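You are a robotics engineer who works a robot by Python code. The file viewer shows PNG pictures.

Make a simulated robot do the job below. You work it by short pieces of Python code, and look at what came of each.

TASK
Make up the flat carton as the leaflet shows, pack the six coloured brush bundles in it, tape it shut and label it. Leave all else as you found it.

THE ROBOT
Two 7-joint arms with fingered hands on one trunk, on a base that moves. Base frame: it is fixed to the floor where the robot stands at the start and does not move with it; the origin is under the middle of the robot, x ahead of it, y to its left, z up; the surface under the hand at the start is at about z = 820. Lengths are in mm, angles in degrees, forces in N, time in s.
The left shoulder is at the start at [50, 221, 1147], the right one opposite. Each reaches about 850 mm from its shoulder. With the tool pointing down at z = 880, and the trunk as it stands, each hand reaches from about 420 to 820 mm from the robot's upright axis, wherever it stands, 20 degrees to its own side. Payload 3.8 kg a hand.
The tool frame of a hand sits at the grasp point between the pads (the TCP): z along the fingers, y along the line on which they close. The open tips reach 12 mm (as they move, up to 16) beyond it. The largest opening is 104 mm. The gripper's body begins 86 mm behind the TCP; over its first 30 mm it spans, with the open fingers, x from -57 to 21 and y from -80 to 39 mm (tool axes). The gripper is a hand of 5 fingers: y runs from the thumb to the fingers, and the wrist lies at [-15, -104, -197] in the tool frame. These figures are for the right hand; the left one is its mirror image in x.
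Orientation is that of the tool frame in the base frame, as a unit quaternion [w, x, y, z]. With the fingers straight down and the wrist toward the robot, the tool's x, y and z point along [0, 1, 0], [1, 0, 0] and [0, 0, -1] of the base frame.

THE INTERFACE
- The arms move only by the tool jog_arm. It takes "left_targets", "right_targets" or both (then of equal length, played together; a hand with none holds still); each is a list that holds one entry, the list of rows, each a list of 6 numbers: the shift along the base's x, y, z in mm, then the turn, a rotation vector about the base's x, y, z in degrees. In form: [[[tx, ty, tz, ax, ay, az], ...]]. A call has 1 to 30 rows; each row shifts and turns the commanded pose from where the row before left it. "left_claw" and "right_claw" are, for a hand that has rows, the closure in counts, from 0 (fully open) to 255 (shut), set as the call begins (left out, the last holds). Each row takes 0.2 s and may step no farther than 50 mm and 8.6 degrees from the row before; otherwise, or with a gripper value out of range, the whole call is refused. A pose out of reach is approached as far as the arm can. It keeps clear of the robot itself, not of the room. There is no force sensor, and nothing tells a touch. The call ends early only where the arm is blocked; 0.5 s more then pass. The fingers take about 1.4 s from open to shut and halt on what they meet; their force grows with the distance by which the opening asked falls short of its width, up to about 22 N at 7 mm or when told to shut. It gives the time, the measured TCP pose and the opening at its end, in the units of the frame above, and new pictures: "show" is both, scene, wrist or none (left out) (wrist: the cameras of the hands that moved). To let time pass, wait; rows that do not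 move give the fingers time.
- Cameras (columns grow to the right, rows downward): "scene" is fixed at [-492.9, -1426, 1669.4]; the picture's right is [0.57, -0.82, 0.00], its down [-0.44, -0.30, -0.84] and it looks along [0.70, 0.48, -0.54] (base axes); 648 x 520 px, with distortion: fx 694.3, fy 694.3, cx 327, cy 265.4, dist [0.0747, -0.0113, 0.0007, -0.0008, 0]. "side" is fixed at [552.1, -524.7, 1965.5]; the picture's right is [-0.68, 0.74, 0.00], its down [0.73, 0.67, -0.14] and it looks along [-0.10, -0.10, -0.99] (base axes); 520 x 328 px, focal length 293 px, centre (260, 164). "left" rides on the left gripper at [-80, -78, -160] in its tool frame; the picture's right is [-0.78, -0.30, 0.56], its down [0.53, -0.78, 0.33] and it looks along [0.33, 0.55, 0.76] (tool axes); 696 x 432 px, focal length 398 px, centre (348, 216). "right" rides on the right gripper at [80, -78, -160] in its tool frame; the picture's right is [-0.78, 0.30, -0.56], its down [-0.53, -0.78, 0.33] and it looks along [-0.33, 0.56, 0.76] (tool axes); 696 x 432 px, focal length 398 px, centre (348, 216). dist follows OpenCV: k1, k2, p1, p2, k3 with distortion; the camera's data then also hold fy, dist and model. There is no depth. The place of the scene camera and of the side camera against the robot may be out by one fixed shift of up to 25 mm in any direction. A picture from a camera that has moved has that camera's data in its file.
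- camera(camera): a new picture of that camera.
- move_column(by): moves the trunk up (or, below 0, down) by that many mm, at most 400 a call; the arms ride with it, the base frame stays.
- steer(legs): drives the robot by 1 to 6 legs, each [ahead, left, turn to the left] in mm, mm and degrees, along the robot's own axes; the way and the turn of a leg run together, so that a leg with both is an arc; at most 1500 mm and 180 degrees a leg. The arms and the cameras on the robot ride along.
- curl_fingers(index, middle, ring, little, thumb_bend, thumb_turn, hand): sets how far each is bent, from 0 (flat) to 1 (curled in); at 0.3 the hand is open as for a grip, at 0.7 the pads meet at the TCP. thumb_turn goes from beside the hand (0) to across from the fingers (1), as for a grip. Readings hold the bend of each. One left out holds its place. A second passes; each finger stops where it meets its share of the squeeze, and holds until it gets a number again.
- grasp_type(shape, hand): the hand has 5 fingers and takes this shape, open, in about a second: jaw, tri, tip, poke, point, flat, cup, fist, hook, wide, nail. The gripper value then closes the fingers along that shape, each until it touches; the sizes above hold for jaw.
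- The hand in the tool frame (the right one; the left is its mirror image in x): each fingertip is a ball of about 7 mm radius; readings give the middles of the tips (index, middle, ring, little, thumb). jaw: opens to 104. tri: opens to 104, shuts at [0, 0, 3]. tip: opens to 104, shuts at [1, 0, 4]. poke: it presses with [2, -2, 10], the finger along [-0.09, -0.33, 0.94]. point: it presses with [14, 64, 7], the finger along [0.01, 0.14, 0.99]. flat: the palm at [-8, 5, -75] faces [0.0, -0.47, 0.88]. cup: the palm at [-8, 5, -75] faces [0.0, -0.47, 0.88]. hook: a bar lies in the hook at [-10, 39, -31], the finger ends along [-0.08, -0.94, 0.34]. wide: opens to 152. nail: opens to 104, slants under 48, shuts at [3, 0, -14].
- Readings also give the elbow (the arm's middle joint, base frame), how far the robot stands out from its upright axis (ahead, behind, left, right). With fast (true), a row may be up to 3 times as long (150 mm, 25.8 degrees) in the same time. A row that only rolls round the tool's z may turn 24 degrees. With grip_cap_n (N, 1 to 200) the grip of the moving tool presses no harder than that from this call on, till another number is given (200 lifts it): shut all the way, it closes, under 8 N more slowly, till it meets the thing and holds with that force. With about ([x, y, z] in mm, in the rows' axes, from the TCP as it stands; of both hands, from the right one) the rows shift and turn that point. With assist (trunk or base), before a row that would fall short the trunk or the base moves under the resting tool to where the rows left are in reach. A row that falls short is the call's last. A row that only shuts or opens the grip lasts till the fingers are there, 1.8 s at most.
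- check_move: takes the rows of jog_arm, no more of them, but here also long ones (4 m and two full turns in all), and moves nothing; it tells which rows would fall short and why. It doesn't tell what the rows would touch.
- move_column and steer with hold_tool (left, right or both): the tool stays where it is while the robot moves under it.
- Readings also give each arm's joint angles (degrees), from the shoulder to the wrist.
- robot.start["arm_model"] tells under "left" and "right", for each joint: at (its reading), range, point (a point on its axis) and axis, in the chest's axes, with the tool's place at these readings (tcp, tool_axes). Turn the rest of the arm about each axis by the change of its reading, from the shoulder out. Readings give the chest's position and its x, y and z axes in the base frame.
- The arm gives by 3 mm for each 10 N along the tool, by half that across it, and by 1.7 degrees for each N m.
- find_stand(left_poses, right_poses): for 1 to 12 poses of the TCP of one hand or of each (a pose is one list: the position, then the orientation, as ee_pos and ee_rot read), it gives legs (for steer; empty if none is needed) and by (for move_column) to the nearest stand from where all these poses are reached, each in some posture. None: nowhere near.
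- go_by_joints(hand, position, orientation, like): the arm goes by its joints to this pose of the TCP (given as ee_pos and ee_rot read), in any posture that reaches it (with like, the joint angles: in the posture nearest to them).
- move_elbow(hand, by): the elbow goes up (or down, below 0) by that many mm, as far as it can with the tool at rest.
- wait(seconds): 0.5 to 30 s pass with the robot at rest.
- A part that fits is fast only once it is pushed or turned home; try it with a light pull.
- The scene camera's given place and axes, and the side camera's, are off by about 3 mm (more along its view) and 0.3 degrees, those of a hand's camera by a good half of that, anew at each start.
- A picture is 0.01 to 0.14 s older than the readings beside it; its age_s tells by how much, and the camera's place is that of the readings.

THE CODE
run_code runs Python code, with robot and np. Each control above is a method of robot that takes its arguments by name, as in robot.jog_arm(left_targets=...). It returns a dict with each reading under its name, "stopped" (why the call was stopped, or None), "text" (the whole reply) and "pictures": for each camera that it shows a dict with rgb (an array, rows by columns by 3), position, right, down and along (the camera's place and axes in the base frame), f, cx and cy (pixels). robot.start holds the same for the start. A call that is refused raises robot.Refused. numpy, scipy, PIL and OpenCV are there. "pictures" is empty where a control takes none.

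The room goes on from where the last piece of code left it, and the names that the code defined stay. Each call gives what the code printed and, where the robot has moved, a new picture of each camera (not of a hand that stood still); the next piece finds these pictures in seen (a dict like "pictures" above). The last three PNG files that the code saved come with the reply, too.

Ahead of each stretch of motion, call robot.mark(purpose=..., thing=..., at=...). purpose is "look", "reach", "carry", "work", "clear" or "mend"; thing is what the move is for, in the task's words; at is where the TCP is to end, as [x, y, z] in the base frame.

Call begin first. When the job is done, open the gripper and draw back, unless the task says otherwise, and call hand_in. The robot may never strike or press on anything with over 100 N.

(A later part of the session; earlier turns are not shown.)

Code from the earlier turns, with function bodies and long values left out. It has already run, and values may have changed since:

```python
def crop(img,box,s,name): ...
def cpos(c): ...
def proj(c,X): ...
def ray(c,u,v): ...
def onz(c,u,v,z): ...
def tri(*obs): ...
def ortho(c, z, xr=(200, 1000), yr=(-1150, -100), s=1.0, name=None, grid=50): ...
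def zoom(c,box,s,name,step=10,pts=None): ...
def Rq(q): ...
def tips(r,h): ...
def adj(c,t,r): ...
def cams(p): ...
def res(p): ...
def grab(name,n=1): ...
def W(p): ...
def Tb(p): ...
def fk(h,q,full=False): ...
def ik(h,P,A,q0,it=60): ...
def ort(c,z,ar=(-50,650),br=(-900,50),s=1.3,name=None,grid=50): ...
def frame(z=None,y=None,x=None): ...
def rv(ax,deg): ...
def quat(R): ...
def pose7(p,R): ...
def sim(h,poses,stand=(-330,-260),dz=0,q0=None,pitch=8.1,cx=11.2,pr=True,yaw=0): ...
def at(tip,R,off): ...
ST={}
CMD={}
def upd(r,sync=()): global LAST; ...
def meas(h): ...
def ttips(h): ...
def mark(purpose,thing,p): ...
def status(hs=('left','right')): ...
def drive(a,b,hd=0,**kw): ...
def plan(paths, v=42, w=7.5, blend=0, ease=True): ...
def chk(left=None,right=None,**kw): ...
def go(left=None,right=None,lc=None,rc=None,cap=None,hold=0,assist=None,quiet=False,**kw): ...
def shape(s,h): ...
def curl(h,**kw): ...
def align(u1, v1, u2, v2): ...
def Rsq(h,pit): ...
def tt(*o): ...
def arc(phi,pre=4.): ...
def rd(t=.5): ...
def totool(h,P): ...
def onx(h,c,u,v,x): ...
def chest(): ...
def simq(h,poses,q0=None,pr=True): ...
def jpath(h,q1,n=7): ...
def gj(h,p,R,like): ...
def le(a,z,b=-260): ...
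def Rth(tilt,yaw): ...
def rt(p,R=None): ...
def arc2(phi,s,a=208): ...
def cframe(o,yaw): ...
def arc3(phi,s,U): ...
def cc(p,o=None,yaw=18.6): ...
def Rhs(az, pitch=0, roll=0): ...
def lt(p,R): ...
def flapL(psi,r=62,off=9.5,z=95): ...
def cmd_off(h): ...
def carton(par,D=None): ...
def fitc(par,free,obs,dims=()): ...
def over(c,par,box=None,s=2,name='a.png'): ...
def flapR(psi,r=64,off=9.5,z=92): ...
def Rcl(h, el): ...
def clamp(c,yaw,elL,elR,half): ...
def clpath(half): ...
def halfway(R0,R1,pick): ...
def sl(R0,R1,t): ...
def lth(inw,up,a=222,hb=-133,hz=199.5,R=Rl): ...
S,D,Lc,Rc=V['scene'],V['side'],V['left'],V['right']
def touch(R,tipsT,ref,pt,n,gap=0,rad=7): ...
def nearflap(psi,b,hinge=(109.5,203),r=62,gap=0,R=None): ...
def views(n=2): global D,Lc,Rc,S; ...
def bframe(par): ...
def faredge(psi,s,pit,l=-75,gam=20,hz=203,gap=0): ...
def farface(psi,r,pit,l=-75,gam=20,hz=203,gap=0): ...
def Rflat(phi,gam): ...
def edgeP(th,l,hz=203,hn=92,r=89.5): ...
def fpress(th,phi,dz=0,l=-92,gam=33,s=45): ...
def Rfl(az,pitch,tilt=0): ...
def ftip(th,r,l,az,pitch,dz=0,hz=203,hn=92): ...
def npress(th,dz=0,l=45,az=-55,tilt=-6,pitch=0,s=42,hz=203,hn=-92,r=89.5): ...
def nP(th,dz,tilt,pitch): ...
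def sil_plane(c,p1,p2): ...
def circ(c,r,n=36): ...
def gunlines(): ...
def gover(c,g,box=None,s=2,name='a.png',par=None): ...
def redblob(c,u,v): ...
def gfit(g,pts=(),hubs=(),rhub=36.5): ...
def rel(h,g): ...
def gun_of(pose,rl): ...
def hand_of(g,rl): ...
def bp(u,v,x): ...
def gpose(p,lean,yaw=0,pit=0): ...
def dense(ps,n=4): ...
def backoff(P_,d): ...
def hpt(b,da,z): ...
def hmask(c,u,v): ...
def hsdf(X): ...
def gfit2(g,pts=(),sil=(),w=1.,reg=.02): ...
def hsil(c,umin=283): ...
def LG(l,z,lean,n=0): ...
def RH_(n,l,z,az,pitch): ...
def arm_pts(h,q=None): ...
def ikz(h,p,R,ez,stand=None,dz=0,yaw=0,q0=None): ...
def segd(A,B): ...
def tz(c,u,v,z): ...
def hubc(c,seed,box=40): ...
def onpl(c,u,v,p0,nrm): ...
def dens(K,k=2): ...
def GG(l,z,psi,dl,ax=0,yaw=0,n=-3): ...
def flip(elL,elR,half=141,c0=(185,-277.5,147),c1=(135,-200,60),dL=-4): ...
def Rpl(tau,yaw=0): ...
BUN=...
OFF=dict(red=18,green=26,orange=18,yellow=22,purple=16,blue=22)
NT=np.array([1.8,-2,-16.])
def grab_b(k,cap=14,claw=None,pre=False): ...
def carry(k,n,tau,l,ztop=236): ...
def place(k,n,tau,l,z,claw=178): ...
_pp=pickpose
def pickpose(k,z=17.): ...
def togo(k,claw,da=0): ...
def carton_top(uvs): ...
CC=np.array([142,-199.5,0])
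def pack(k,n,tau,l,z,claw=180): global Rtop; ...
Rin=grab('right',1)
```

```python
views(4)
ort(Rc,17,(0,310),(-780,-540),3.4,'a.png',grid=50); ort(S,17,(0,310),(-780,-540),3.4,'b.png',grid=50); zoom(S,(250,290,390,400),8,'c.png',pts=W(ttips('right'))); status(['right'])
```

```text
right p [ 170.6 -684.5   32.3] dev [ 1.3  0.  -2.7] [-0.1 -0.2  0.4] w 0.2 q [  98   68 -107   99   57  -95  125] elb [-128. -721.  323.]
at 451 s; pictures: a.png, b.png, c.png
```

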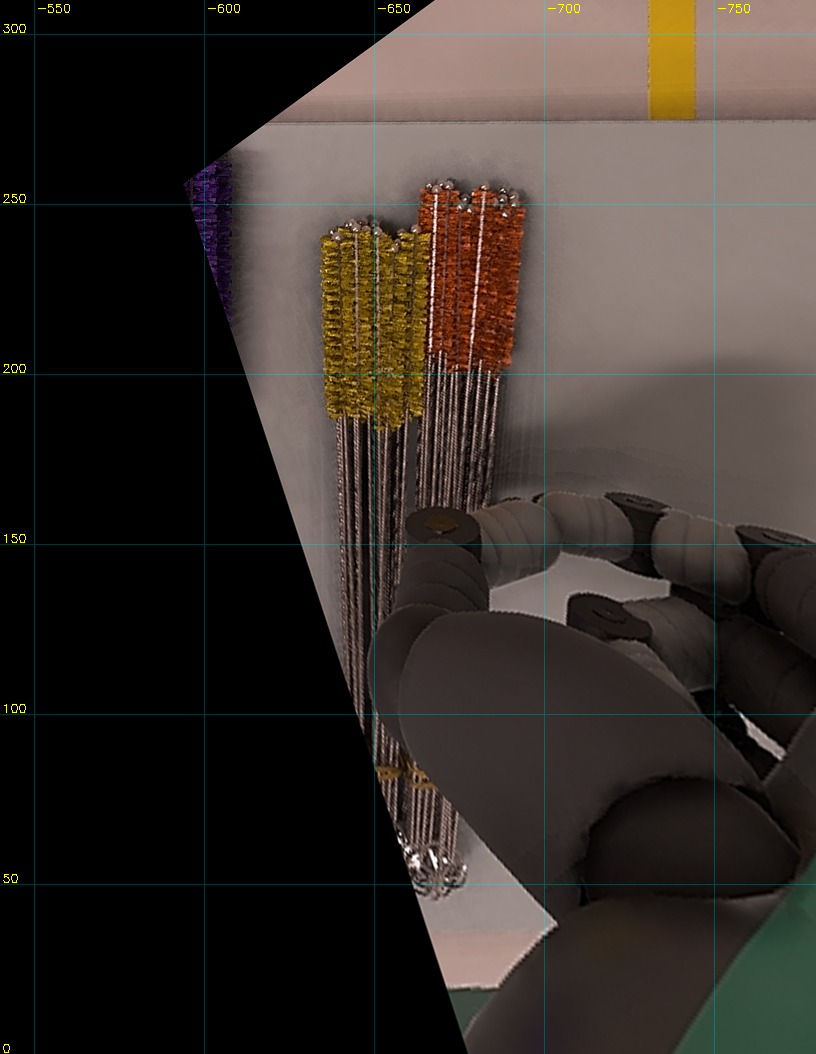

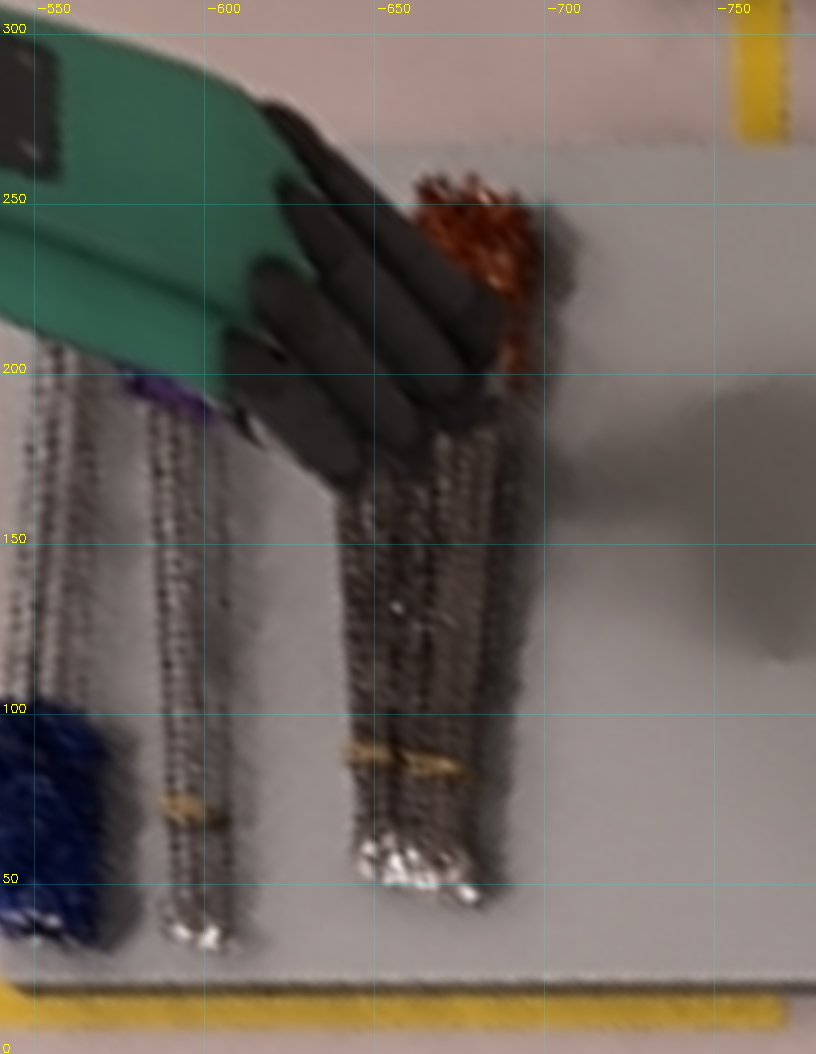

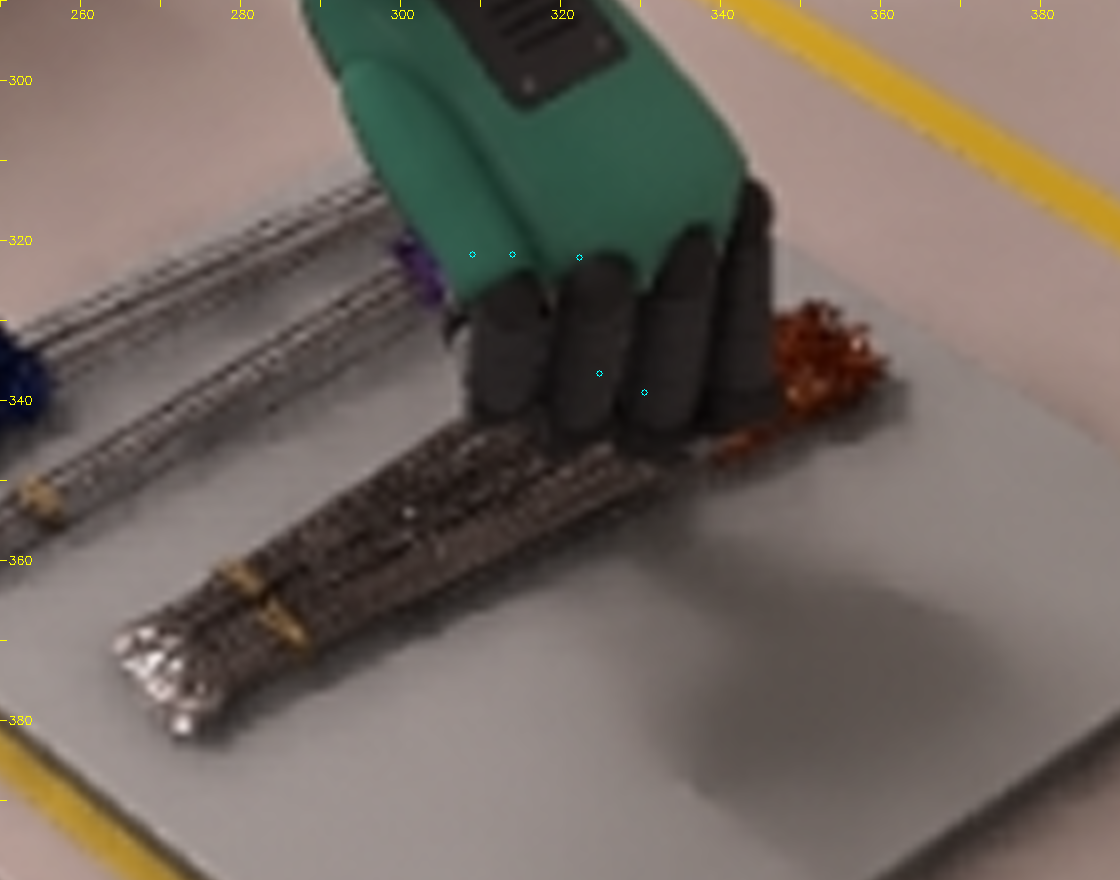

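```python
Rd=Rpl(12,-92)
mark('mend','orange brush bundle',[163,-691,19.5])
go(right=[(np.array([162,-652,36.]),Rd),(np.array([162,-651,19.5]),Rd)],v=14)
go(right=[(np.array([162,-691,19.5]),Rd)],v=12)
def pickpose(k,z=17.5,tau=-5):
    a,b,y,L,w,s=BUN[k]; R=Rpl(tau,y-90); return (np.array([a,b,z])+rv('z',y).apply([OFF[k]*s,0,0])-R.apply(NT),R)
BUN['orange']=(153,-712,-3,206,23,1); P=pickpose('orange')
go(right=[(np.array([163,-692,34.]),Rd),(P[0]+[0,0,30],P[1])],v=14,quiet=True)
go(right=[CMD['right']],rc=158,quiet=True)
views(3)
ort(Rc,17,(0,310),(-780,-540),3.4,'a.png',grid=50); ort(S,17,(0,310),(-780,-540),3.4,'b.png',grid=50); print(ttips('right')[[0,4]])
```

```text
right p [ 161.6 -652.4   18.2] dev [-0.4 -1.4 -1.3] [ 0.3 -0.1  0.2] w 0.2 q [ 101   70 -108  100   67  -88  126] elb [-139. -724.  323.]
right p [ 160.  -693.1   17.6] dev [-2.  -2.1 -1.9] [ 0.2 -0.1  0.2] w 0.2 q [ 100   73 -108   97   66  -86  120] elb [-157. -735.  326.]
[[ 166.8 -743.3   45.3]
 [ 170.3 -689.6   42.4]]
at 456 s; pictures: scene, right, side, a.png, b.png
```

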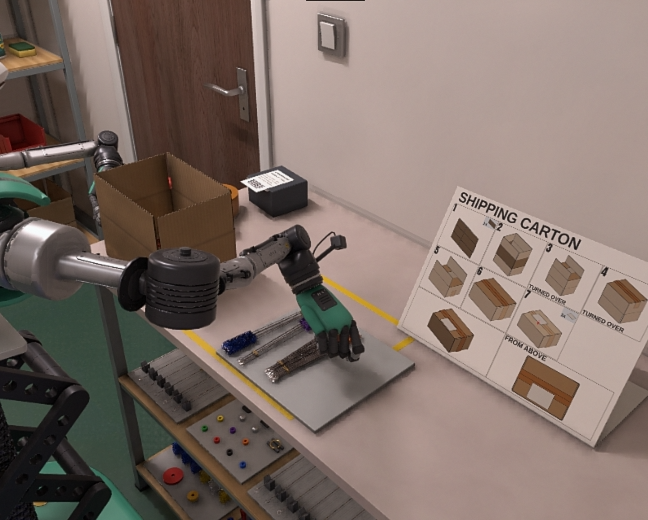

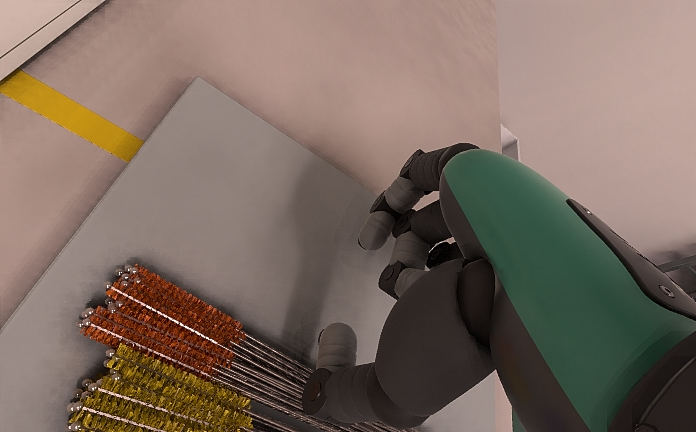

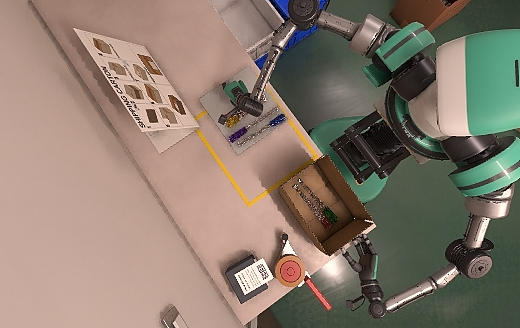

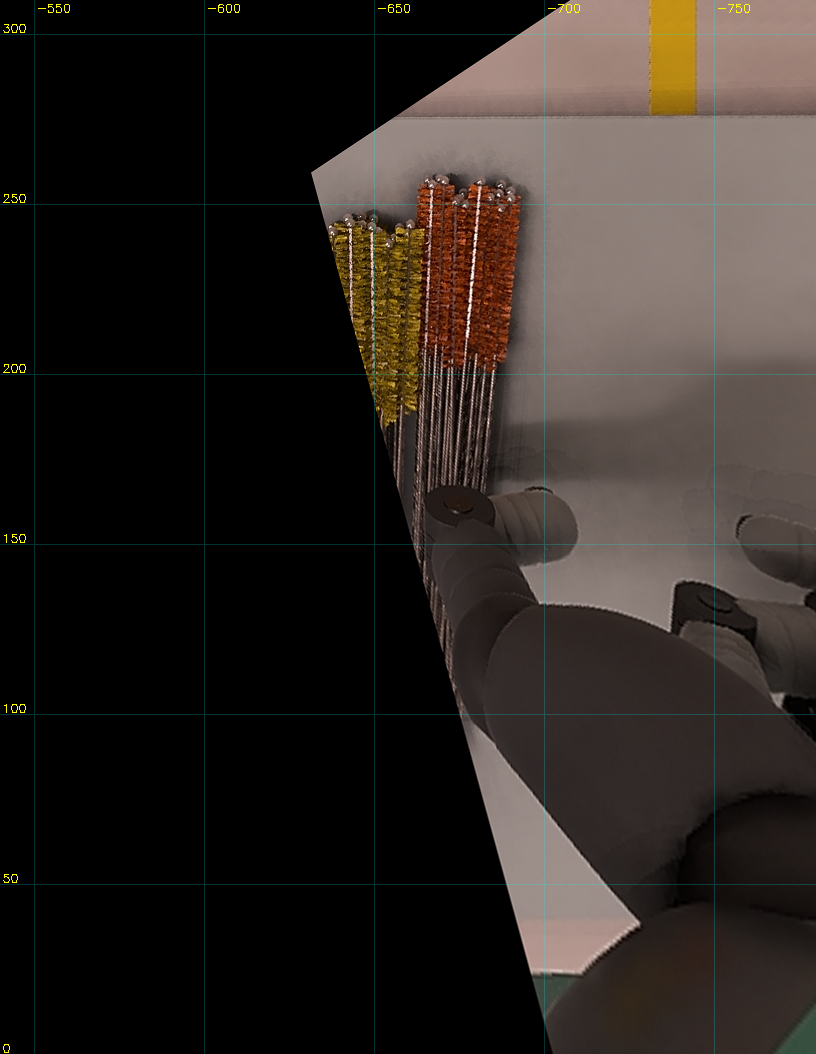

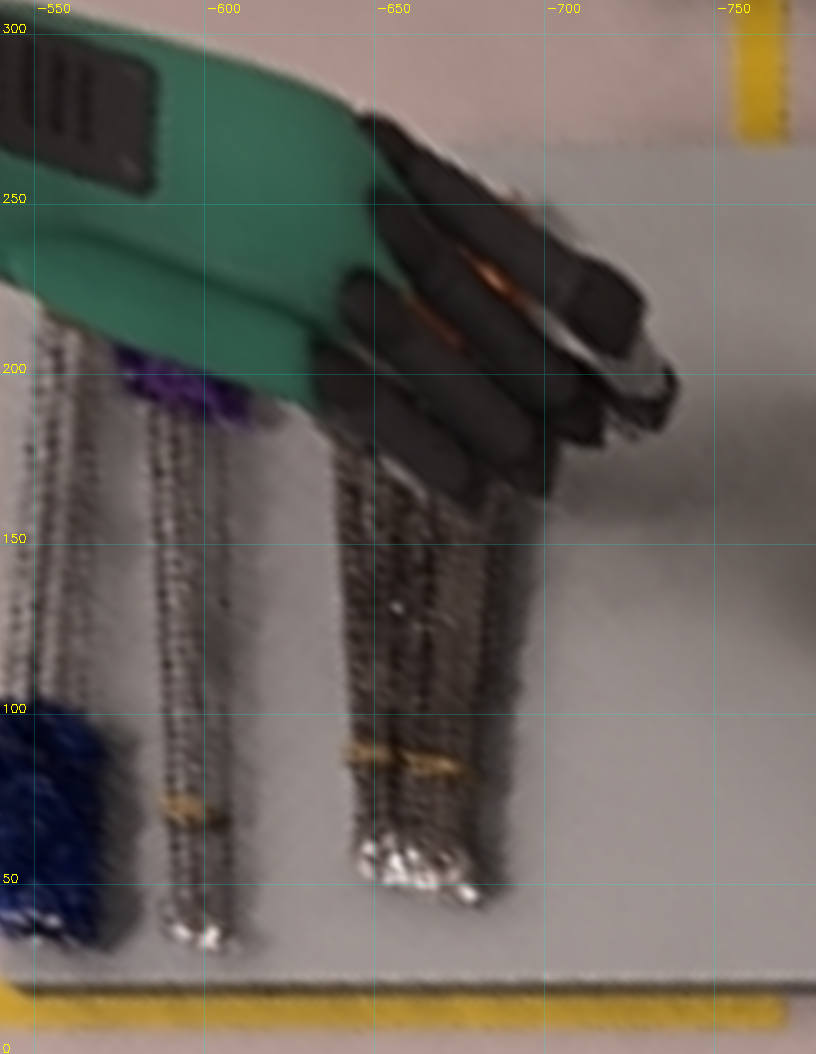

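```python
p,R=CMD['right']; th=ttips('right')[4]
pa=p+np.array([168,-672.5,22.])-th
mark('mend','orange brush bundle',pa+[0,-40,0])
go(right=[(pa+[0,0,13],R),(pa,R)],v=12); print(ttips('right')[[0,4]])
go(right=[(pa+[0,-40,0],R)],v=12); print(ttips('right')[[0,4]])
go(right=[(pa+[0,-38,16],R),(pa+[0,-15,22],R)],v=14,quiet=True)
views(3)
ort(Rc,17,(0,310),(-780,-540),3.4,'a.png',grid=50); ort(S,17,(0,310),(-780,-540),3.4,'b.png',grid=50); print(ttips('right')[[0,4]])
```

```text
right p [ 165.7 -700.2   14.4] dev [-1.1 -1.1  3.1] [ 0.4 -0.4  0.1] w 40.5 q [  99   66 -112   97   54  -95  130] elb [-119. -714.  320.]
[[ 165.5 -726.1   29.9]
 [ 168.5 -672.1   27.9]]
right p [ 166.1 -738.7   10.9] dev [-0.7  0.4 -0.4] [ 0.3 -0.3  0.1] w 40.6 q [  99   68 -112   94   53  -91  125] elb [-132. -722.  318.]
[[ 165.9 -764.6   26.5]
 [ 169.8 -708.4   23.8]]
[[ 166.5 -740.1   46.9]
 [ 169.5 -684.6   43.6]]
at 460 s; pictures: scene, right, side, a.png, b.png
```

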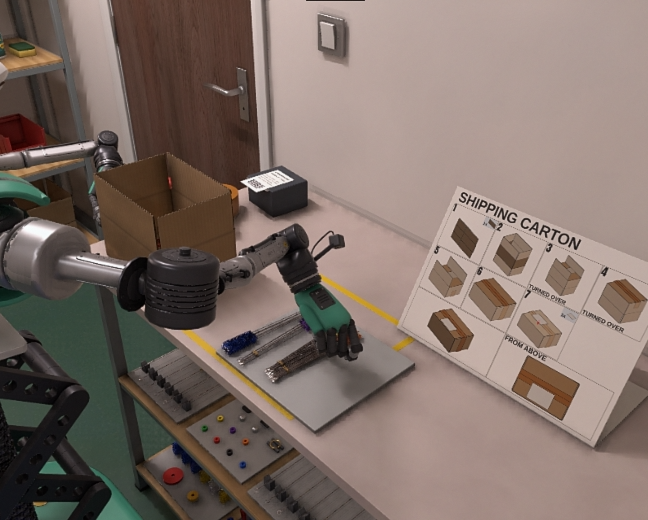

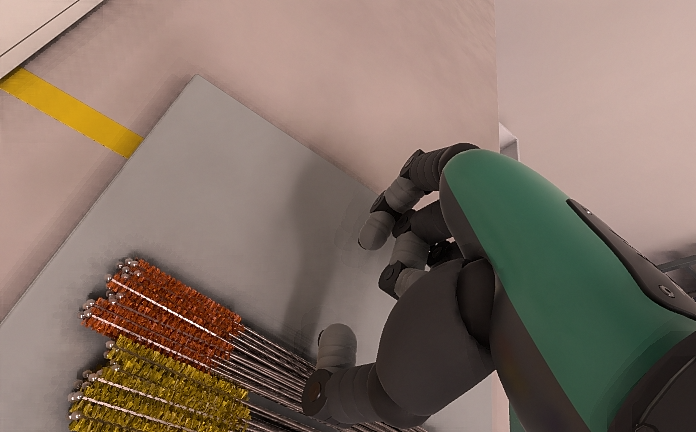

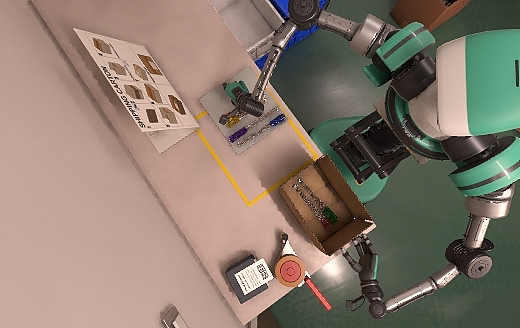

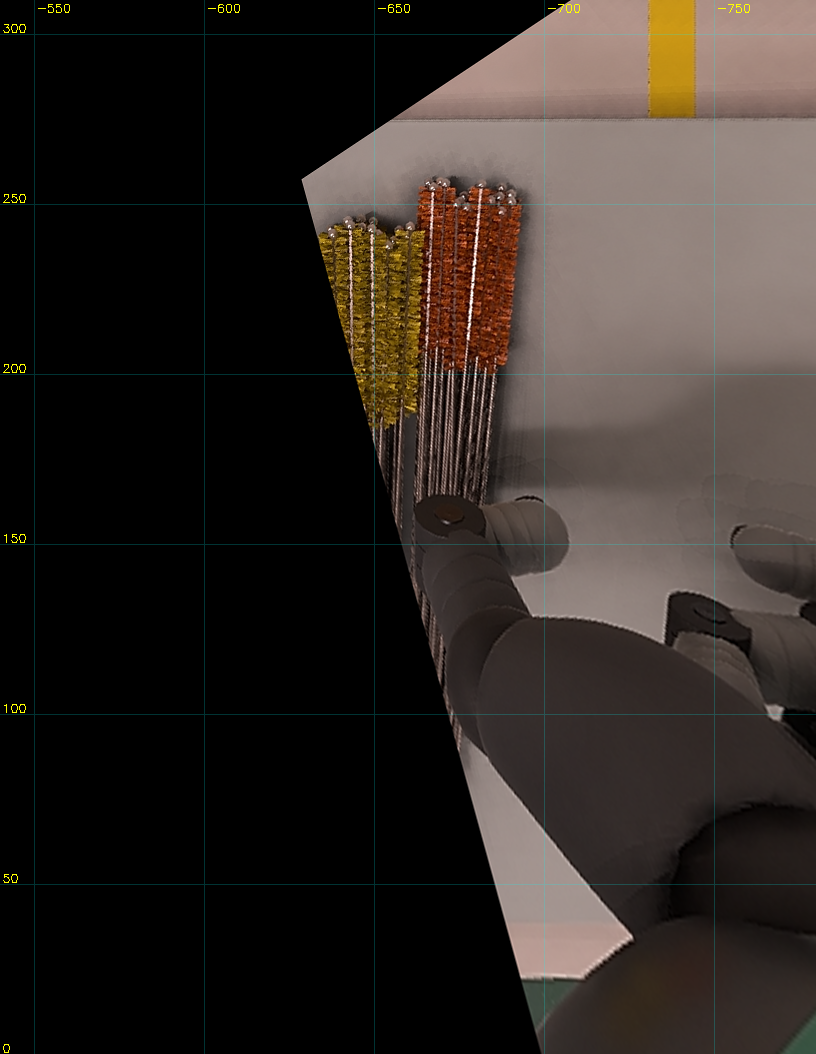

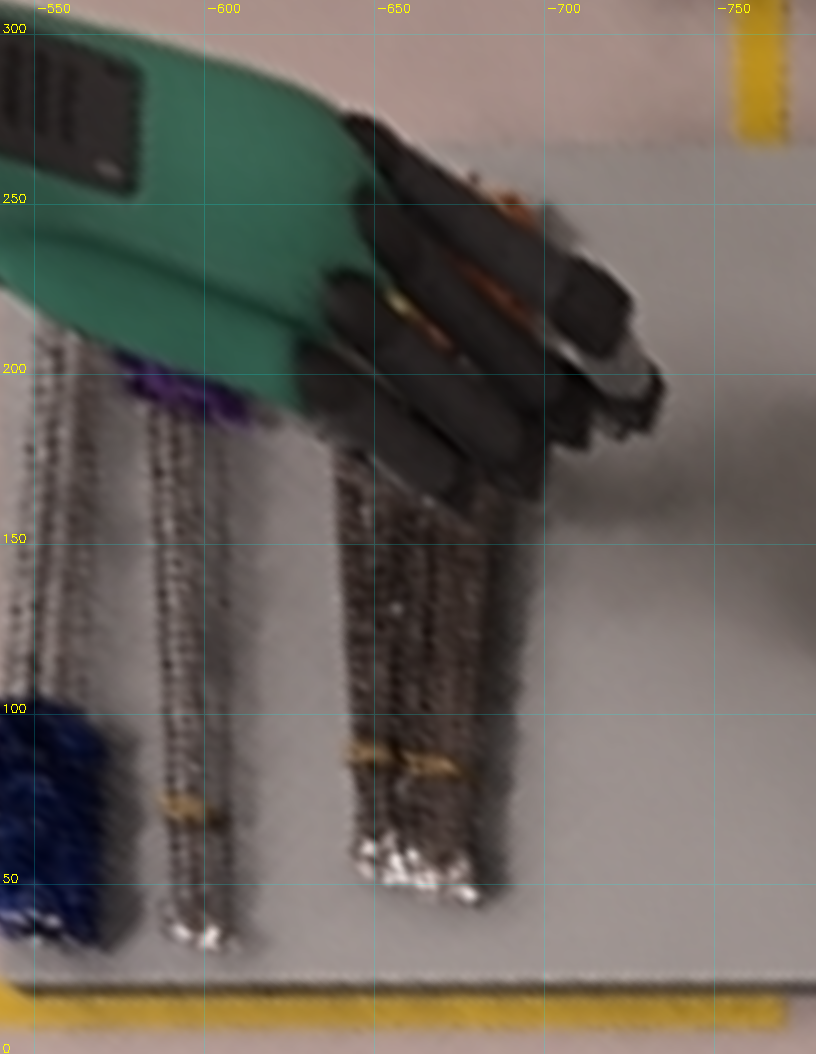

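```python
p,R=CMD['right']
mark('mend','orange brush bundle',[165,-738,24])
go(right=[(p+[0,8,14],R)],rc=70,hold=3,quiet=True)
print(ST['right_fingertips'][0],ST['right_fingertips'][4])
p,R=CMD['right']; th=ttips('right')[4]
pa=p+np.array([160,-662.5,21.])-th
go(right=[(pa+[0,0,14],R),(pa,R)],v=12); print(ttips('right')[[0,4]])
go(right=[(pa+[0,-14,-1],R),(pa+[0,-33,-1],R)],v=9); print(ttips('right')[[0,4]])
views(3)
ort(Rc,17,(0,310),(-780,-540),3.4,'a.png',grid=50); ort(S,17,(0,310),(-780,-540),3.4,'b.png',grid=50);
```

```text
[-0.3, 45.5, 4.0] [0.9, -44.3, 3.3]
right p [ 158.6 -705.3   36.1] dev [ 1.2 -1.2  7.3] [ 0.8 -0.8  0.3] w 72.4 q [ 101   69 -111  100   54  -97  128] elb [-137. -723.  321.]
[[ 156.1 -750.9   35.4]
 [ 159.2 -660.    29.3]]
right p [ 156.9 -734.3   32.8] dev [-0.5  2.8  5. ] [ 1.1 -0.6  0.3] w 74.9 q [ 101   72 -110   98   53  -94  124] elb [-145. -730.  324.]
[[ 154.5 -779.9   31.9]
 [ 160.3 -687.2   27.3]]
at 464 s; pictures: scene, right, side, a.png, b.png
```

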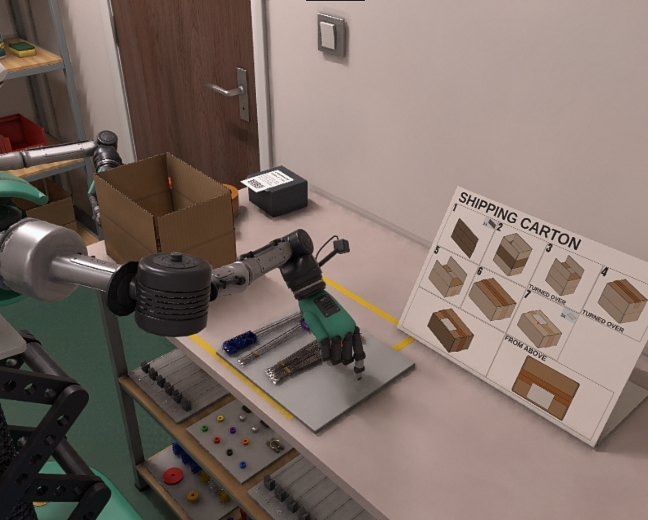

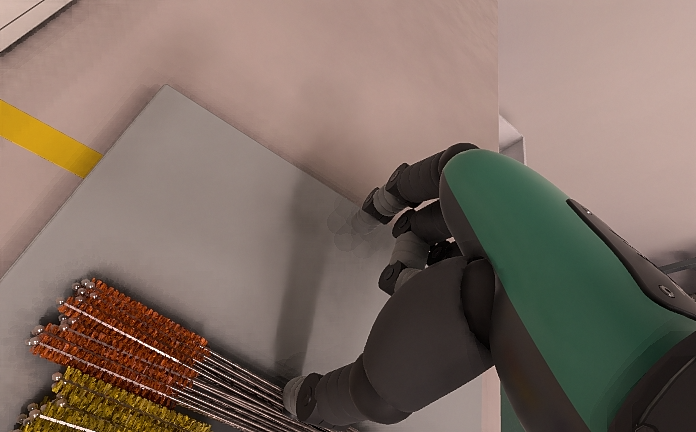

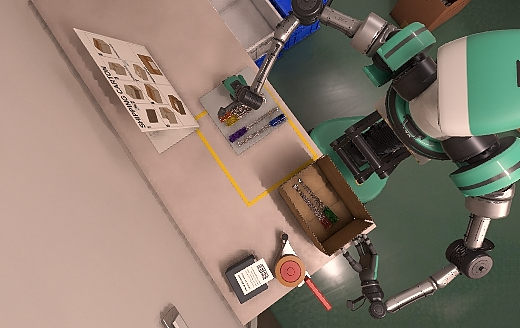

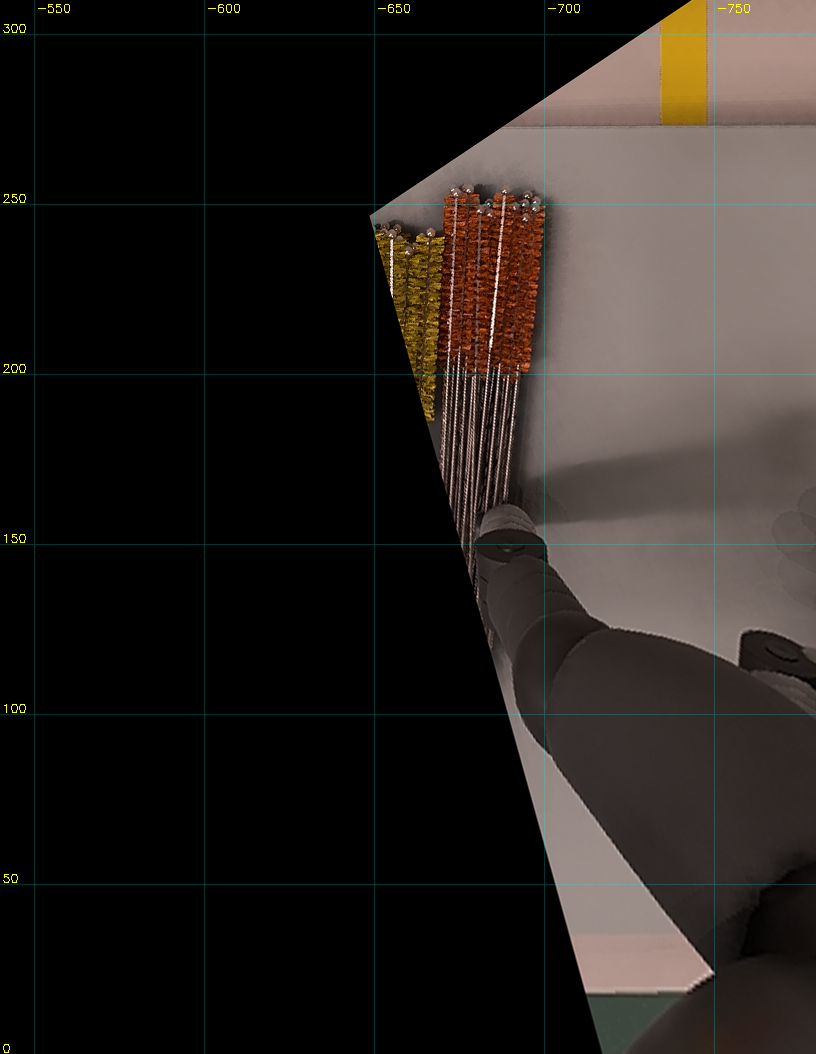

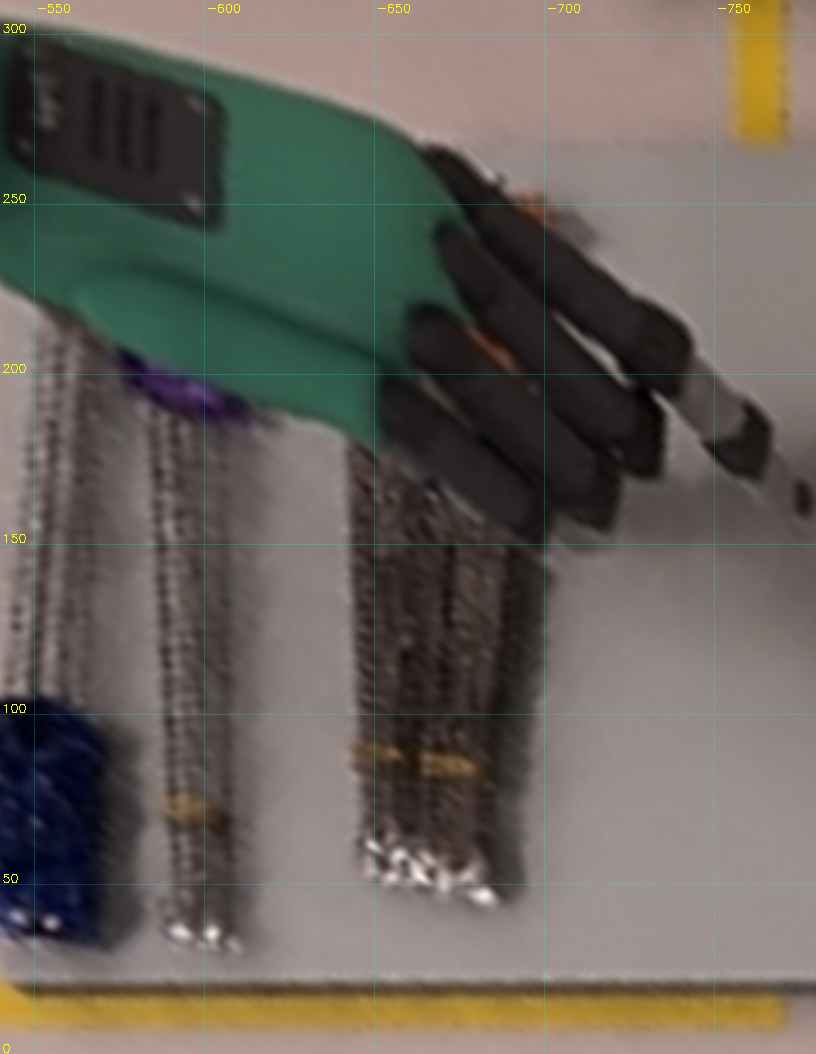

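```python
p,R=CMD['right']; TH_=np.array([0.9,-44.3,3.3]); tp_=lambda x: (at(np.array(x,float),R,TH_),R)
mark('mend','orange brush bundle',tp_([250,-712,20])[0])
go(right=[tp_([165,-692,46]),tp_([256,-650,48]),tp_([256.5,-650,20.5])],v=24,blend=.4); print(ttips('right')[[0,4]])
d=ttips('right')[4]-[256,-650,19.5]; d[1]=0
go(right=[tp_(np.array([256.5,-678,20.5])-d*.7),tp_(np.array([250,-716,20.5])-d*.7)],v=11); print(ttips('right')[[0,4]])
views(3)
ort(Rc,17,(0,310),(-780,-540),3.4,'a.png',grid=50); ort(S,17,(0,310),(-780,-540),3.4,'b.png',grid=50); ort(D,17,(0,310),(-780,-540),3.4,'c.png',grid=50);
```

```text
right p [ 254.  -694.2   27.9] dev [ 0.7 -0.5  0.3] [ 0.  -0.2  0.1] w 74.6 q [  98   50 -108   73   58  -92  121] elb [ -53. -667.  314.]
[[ 251.4 -739.8   27.8]
 [ 256.7 -649.9   20.9]]
right p [ 245.1 -760.7   24.4] dev [-1.3 -0.9 -2.2] [ 0.  -0.2  0.1] w 74.6 q [  96   54 -108   69   56  -86  115] elb [ -73. -681.  317.]
[[ 242.5 -806.3   24.3]
 [ 247.7 -716.4   17.4]]
at 468 s; pictures: scene, right, side, a.png, b.png, c.png
```

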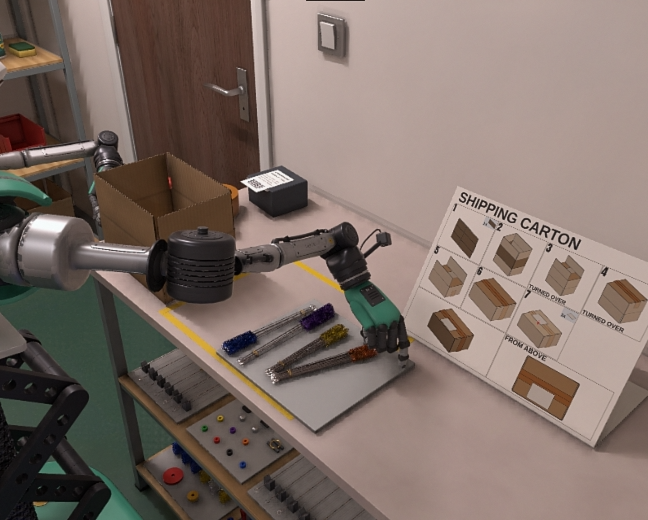

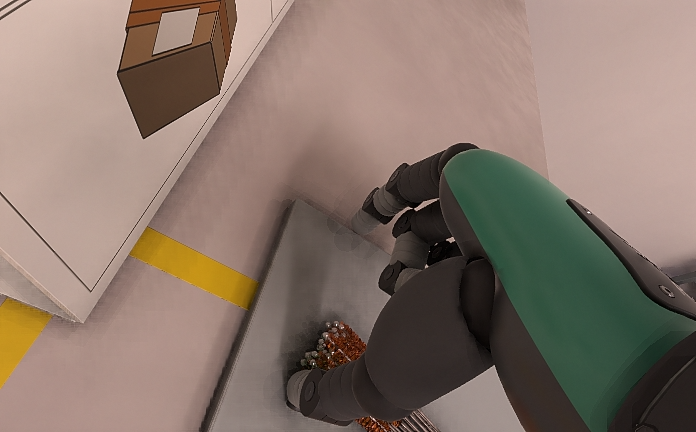

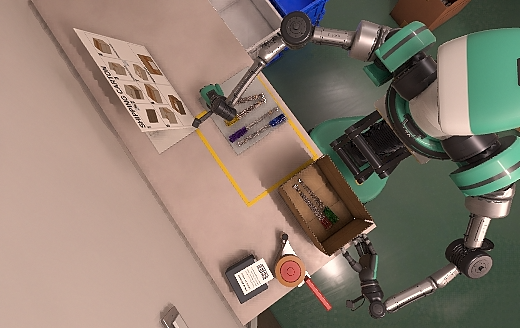

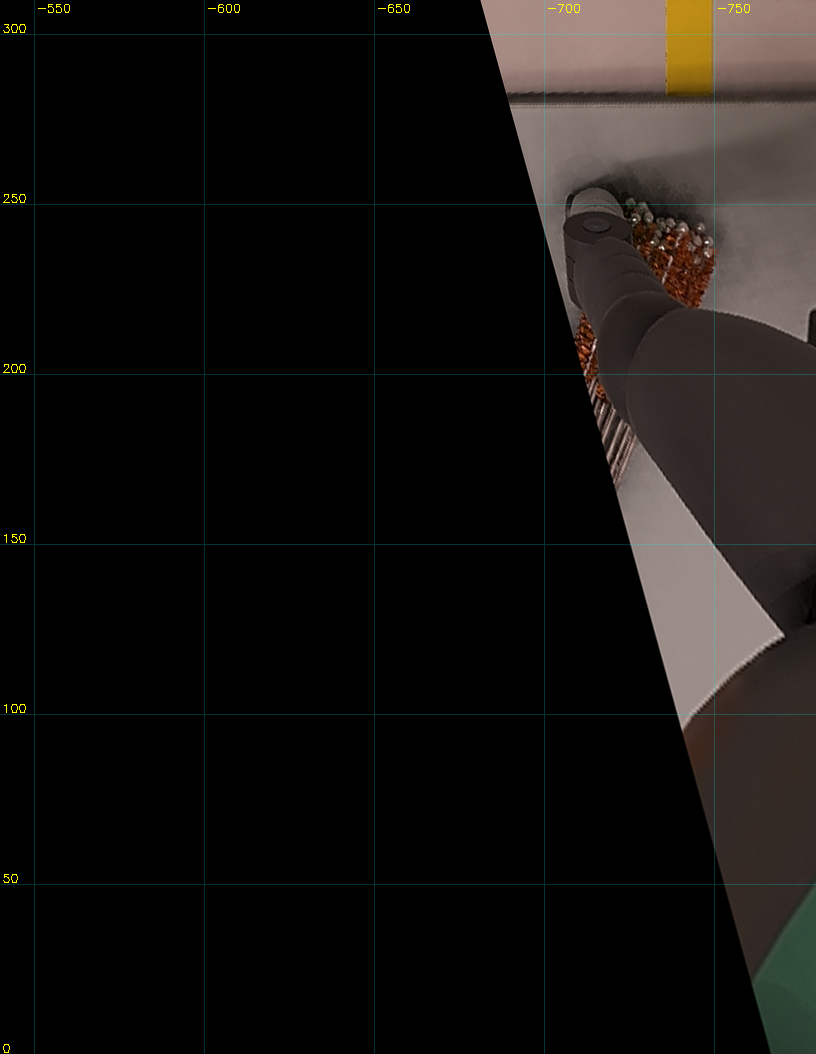

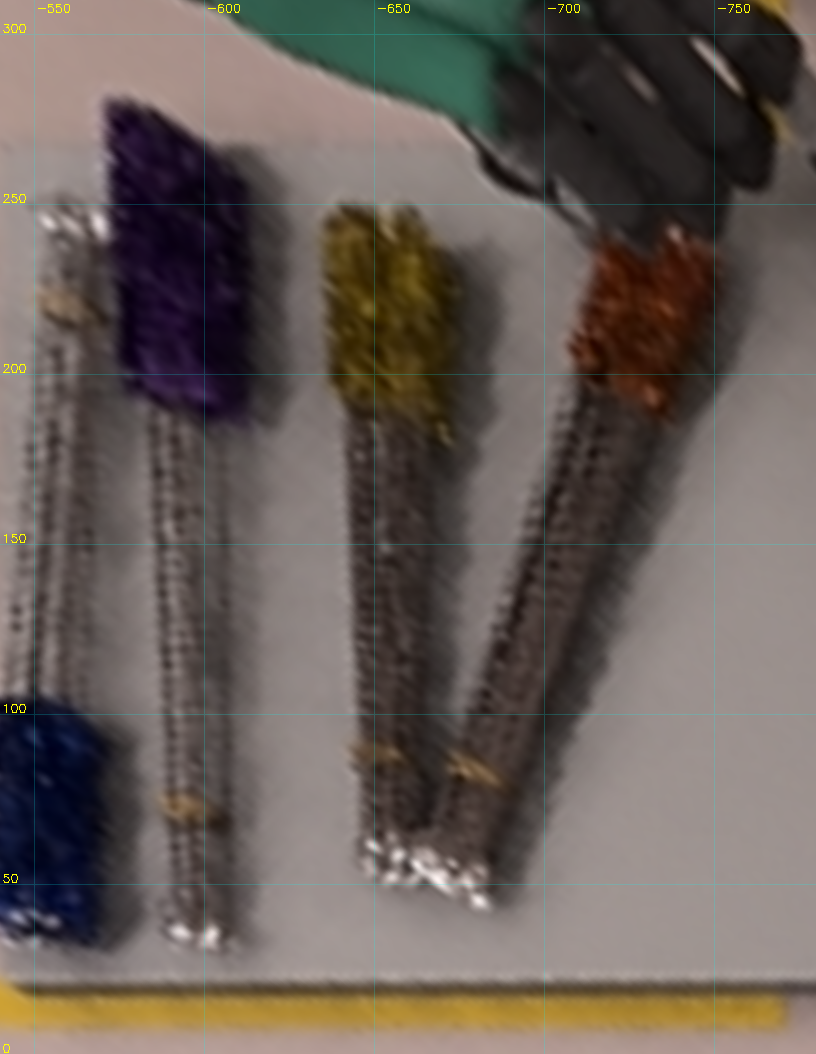

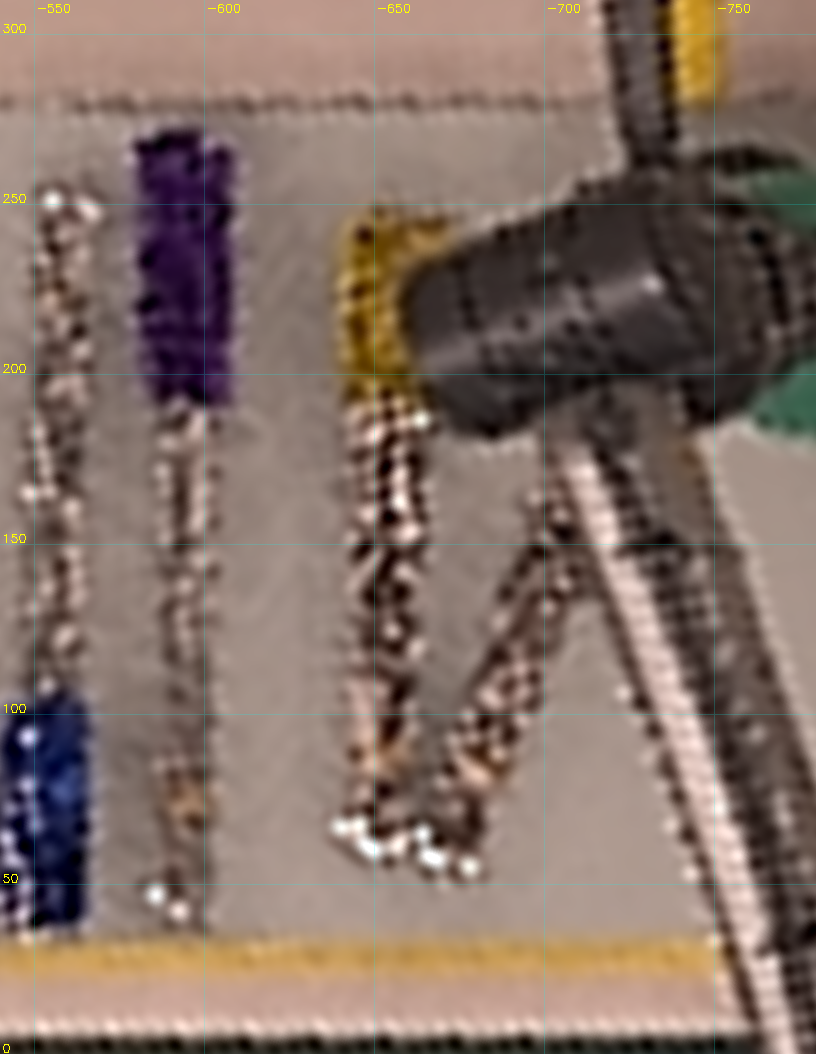

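```python
BUN['orange']=(149.3,-704.6,-19.5,206,23,1); OFF['orange']=11
def pickpose(k,z=17.5,tau=-3):
    a,b,y,L,w,s=BUN[k]; R=Rpl(tau,y-90); return (np.array([a,b,z])+rv('z',y).apply([OFF[k]*s,0,0])-R.apply(NT),R)
P=pickpose('orange'); p,R=CMD['right']
mark('reach','orange brush bundle',P[0])
go(right=[(p+[0,5,26],R),(P[0]+[20,-5,50],sl(R,P[1],.8)),(P[0]+[0,0,34],P[1])],rc=158,v=20,blend=.6,hold=1,quiet=True)
grab_b('orange')
views(2); zoom(Rc,(100,100,520,432),2.8,'b.png',pts=W(ttips('right'))); ort(D,17,(0,310),(-780,-520),3.4,'c.png',grid=50);
```

```text
down [[148.3, -735.6, 25.7], [167.1, -684.3, 24.8]] dev [ 0.1 -0.1  9.2]
orange w 14.7 dev [-0.5 -0.   1.4] [[154.7, -723.9, 16.5], [163.2, -694.3, 17.3]]
lifted w 14.6 [3.3, 14.2, -12.8] [3.3, -17.4, -15.3]
at 475 s; pictures: scene, right, side, b.png, c.png
```

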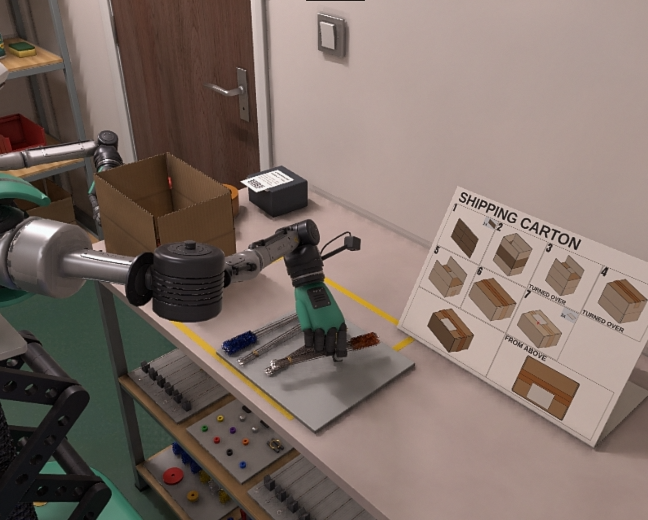

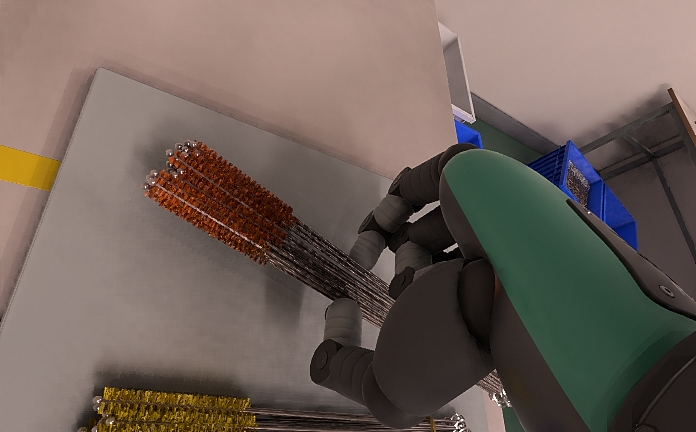

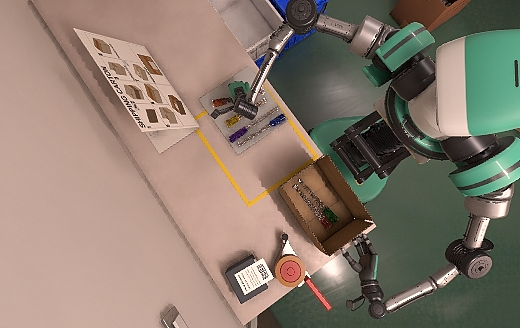

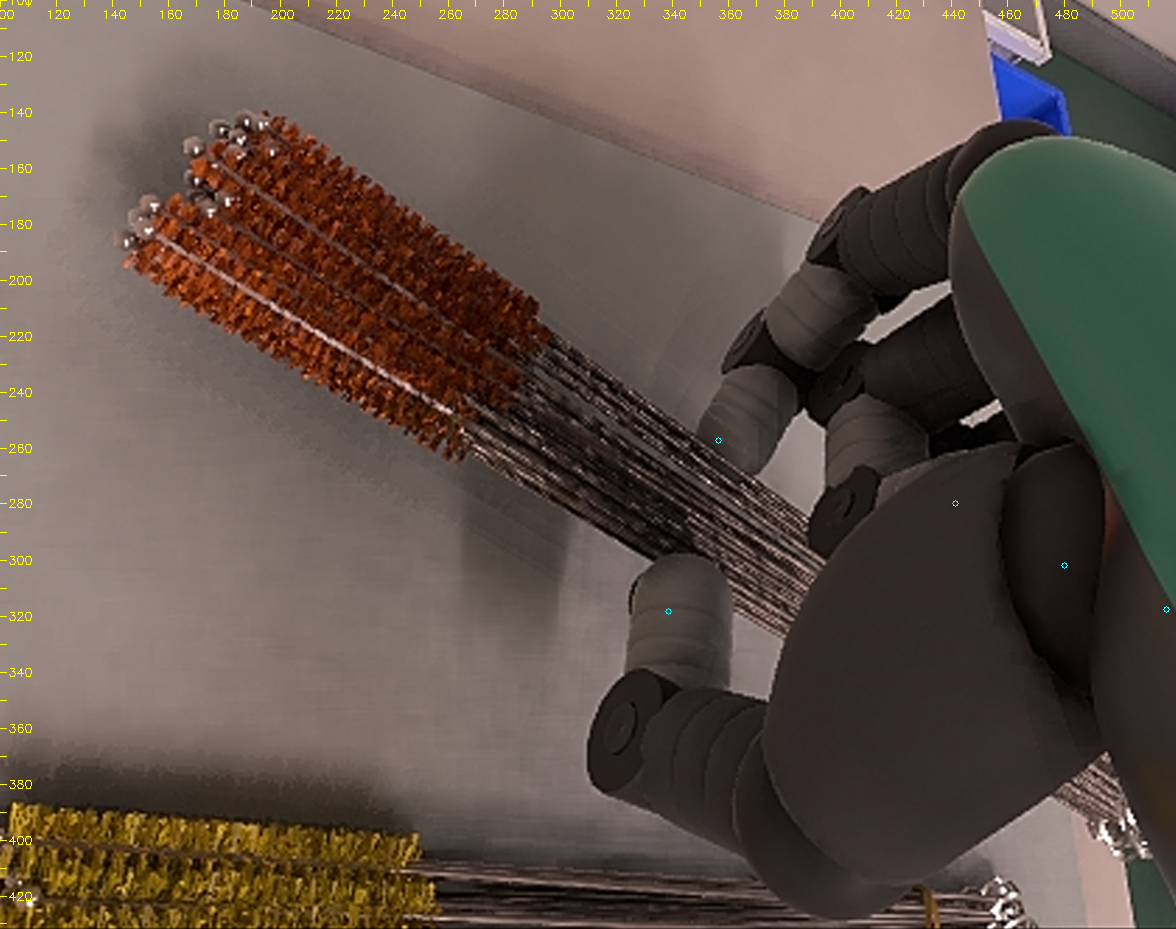

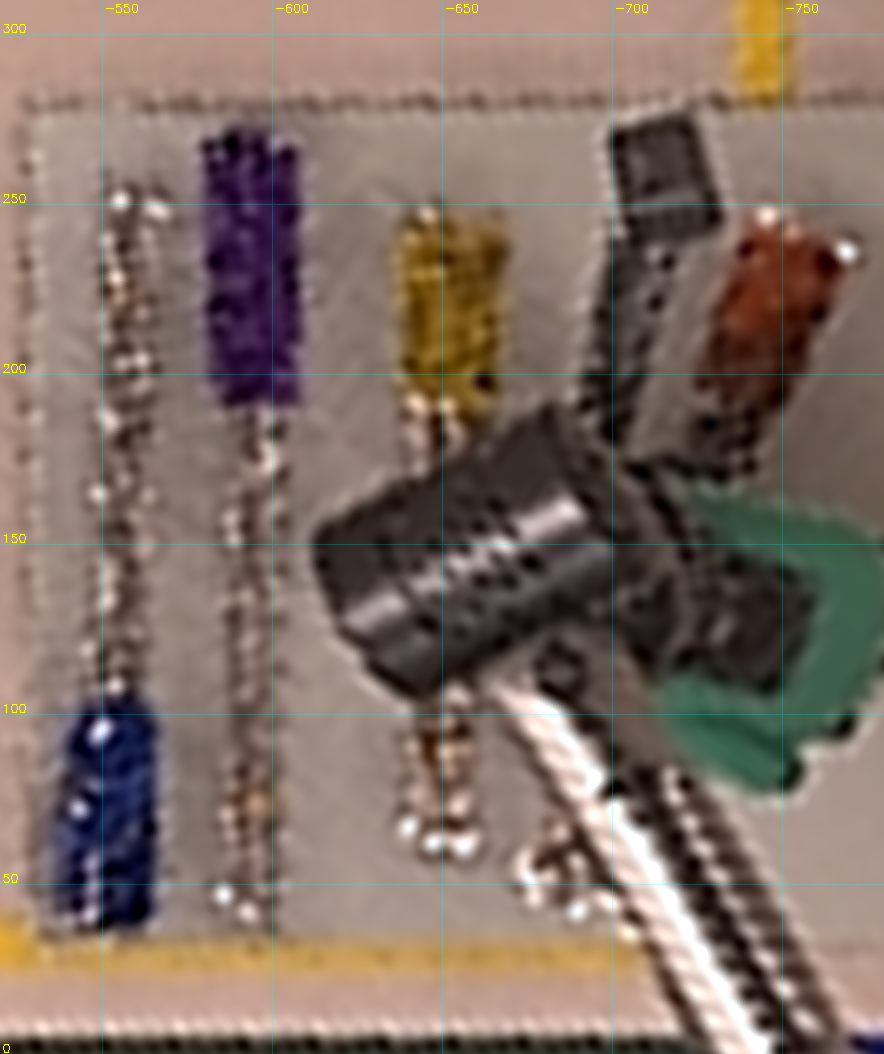

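```python
pack('orange',-46,26,8,40,claw=176)
Rin=grab('right',1)
BUN['yellow']=(151,-653.5,-1.2,192,19,1); OFF['yellow']=17
togo('yellow',166)
grab_b('yellow')
views(2); zoom(Rin,(0,0,696,432),1.4,'a.png'); zoom(Rc,(100,100,520,432),2.8,'b.png',pts=W(ttips('right'))); zoom(D,(190,50,390,270),5,'c.png');
```

```text
over carton w 14.5
right p [  92.1 -193.4   27.6] dev [-1.7 -0.1 -3.4] [0.3 0.  0.4] w 13.6 q [  97   19 -101  102   75  -78   86] elb [  19. -529.  314.]
open 32.7
down [[168.8, -680.9, 16.0], [169.3, -630.9, 14.9]] dev [-0.3 -1.  -0.9]
yellow w 13.2 dev [ 0.3 -0.9  0.5] [[170.0, -669.1, 15.2], [169.0, -639.1, 16.4]]
lifted w 12.0 [3.1, 12.6, -12.7] [2.4, -16.9, -14.4]
at 491 s; pictures: scene, right, side, a.png, b.png, c.png
```

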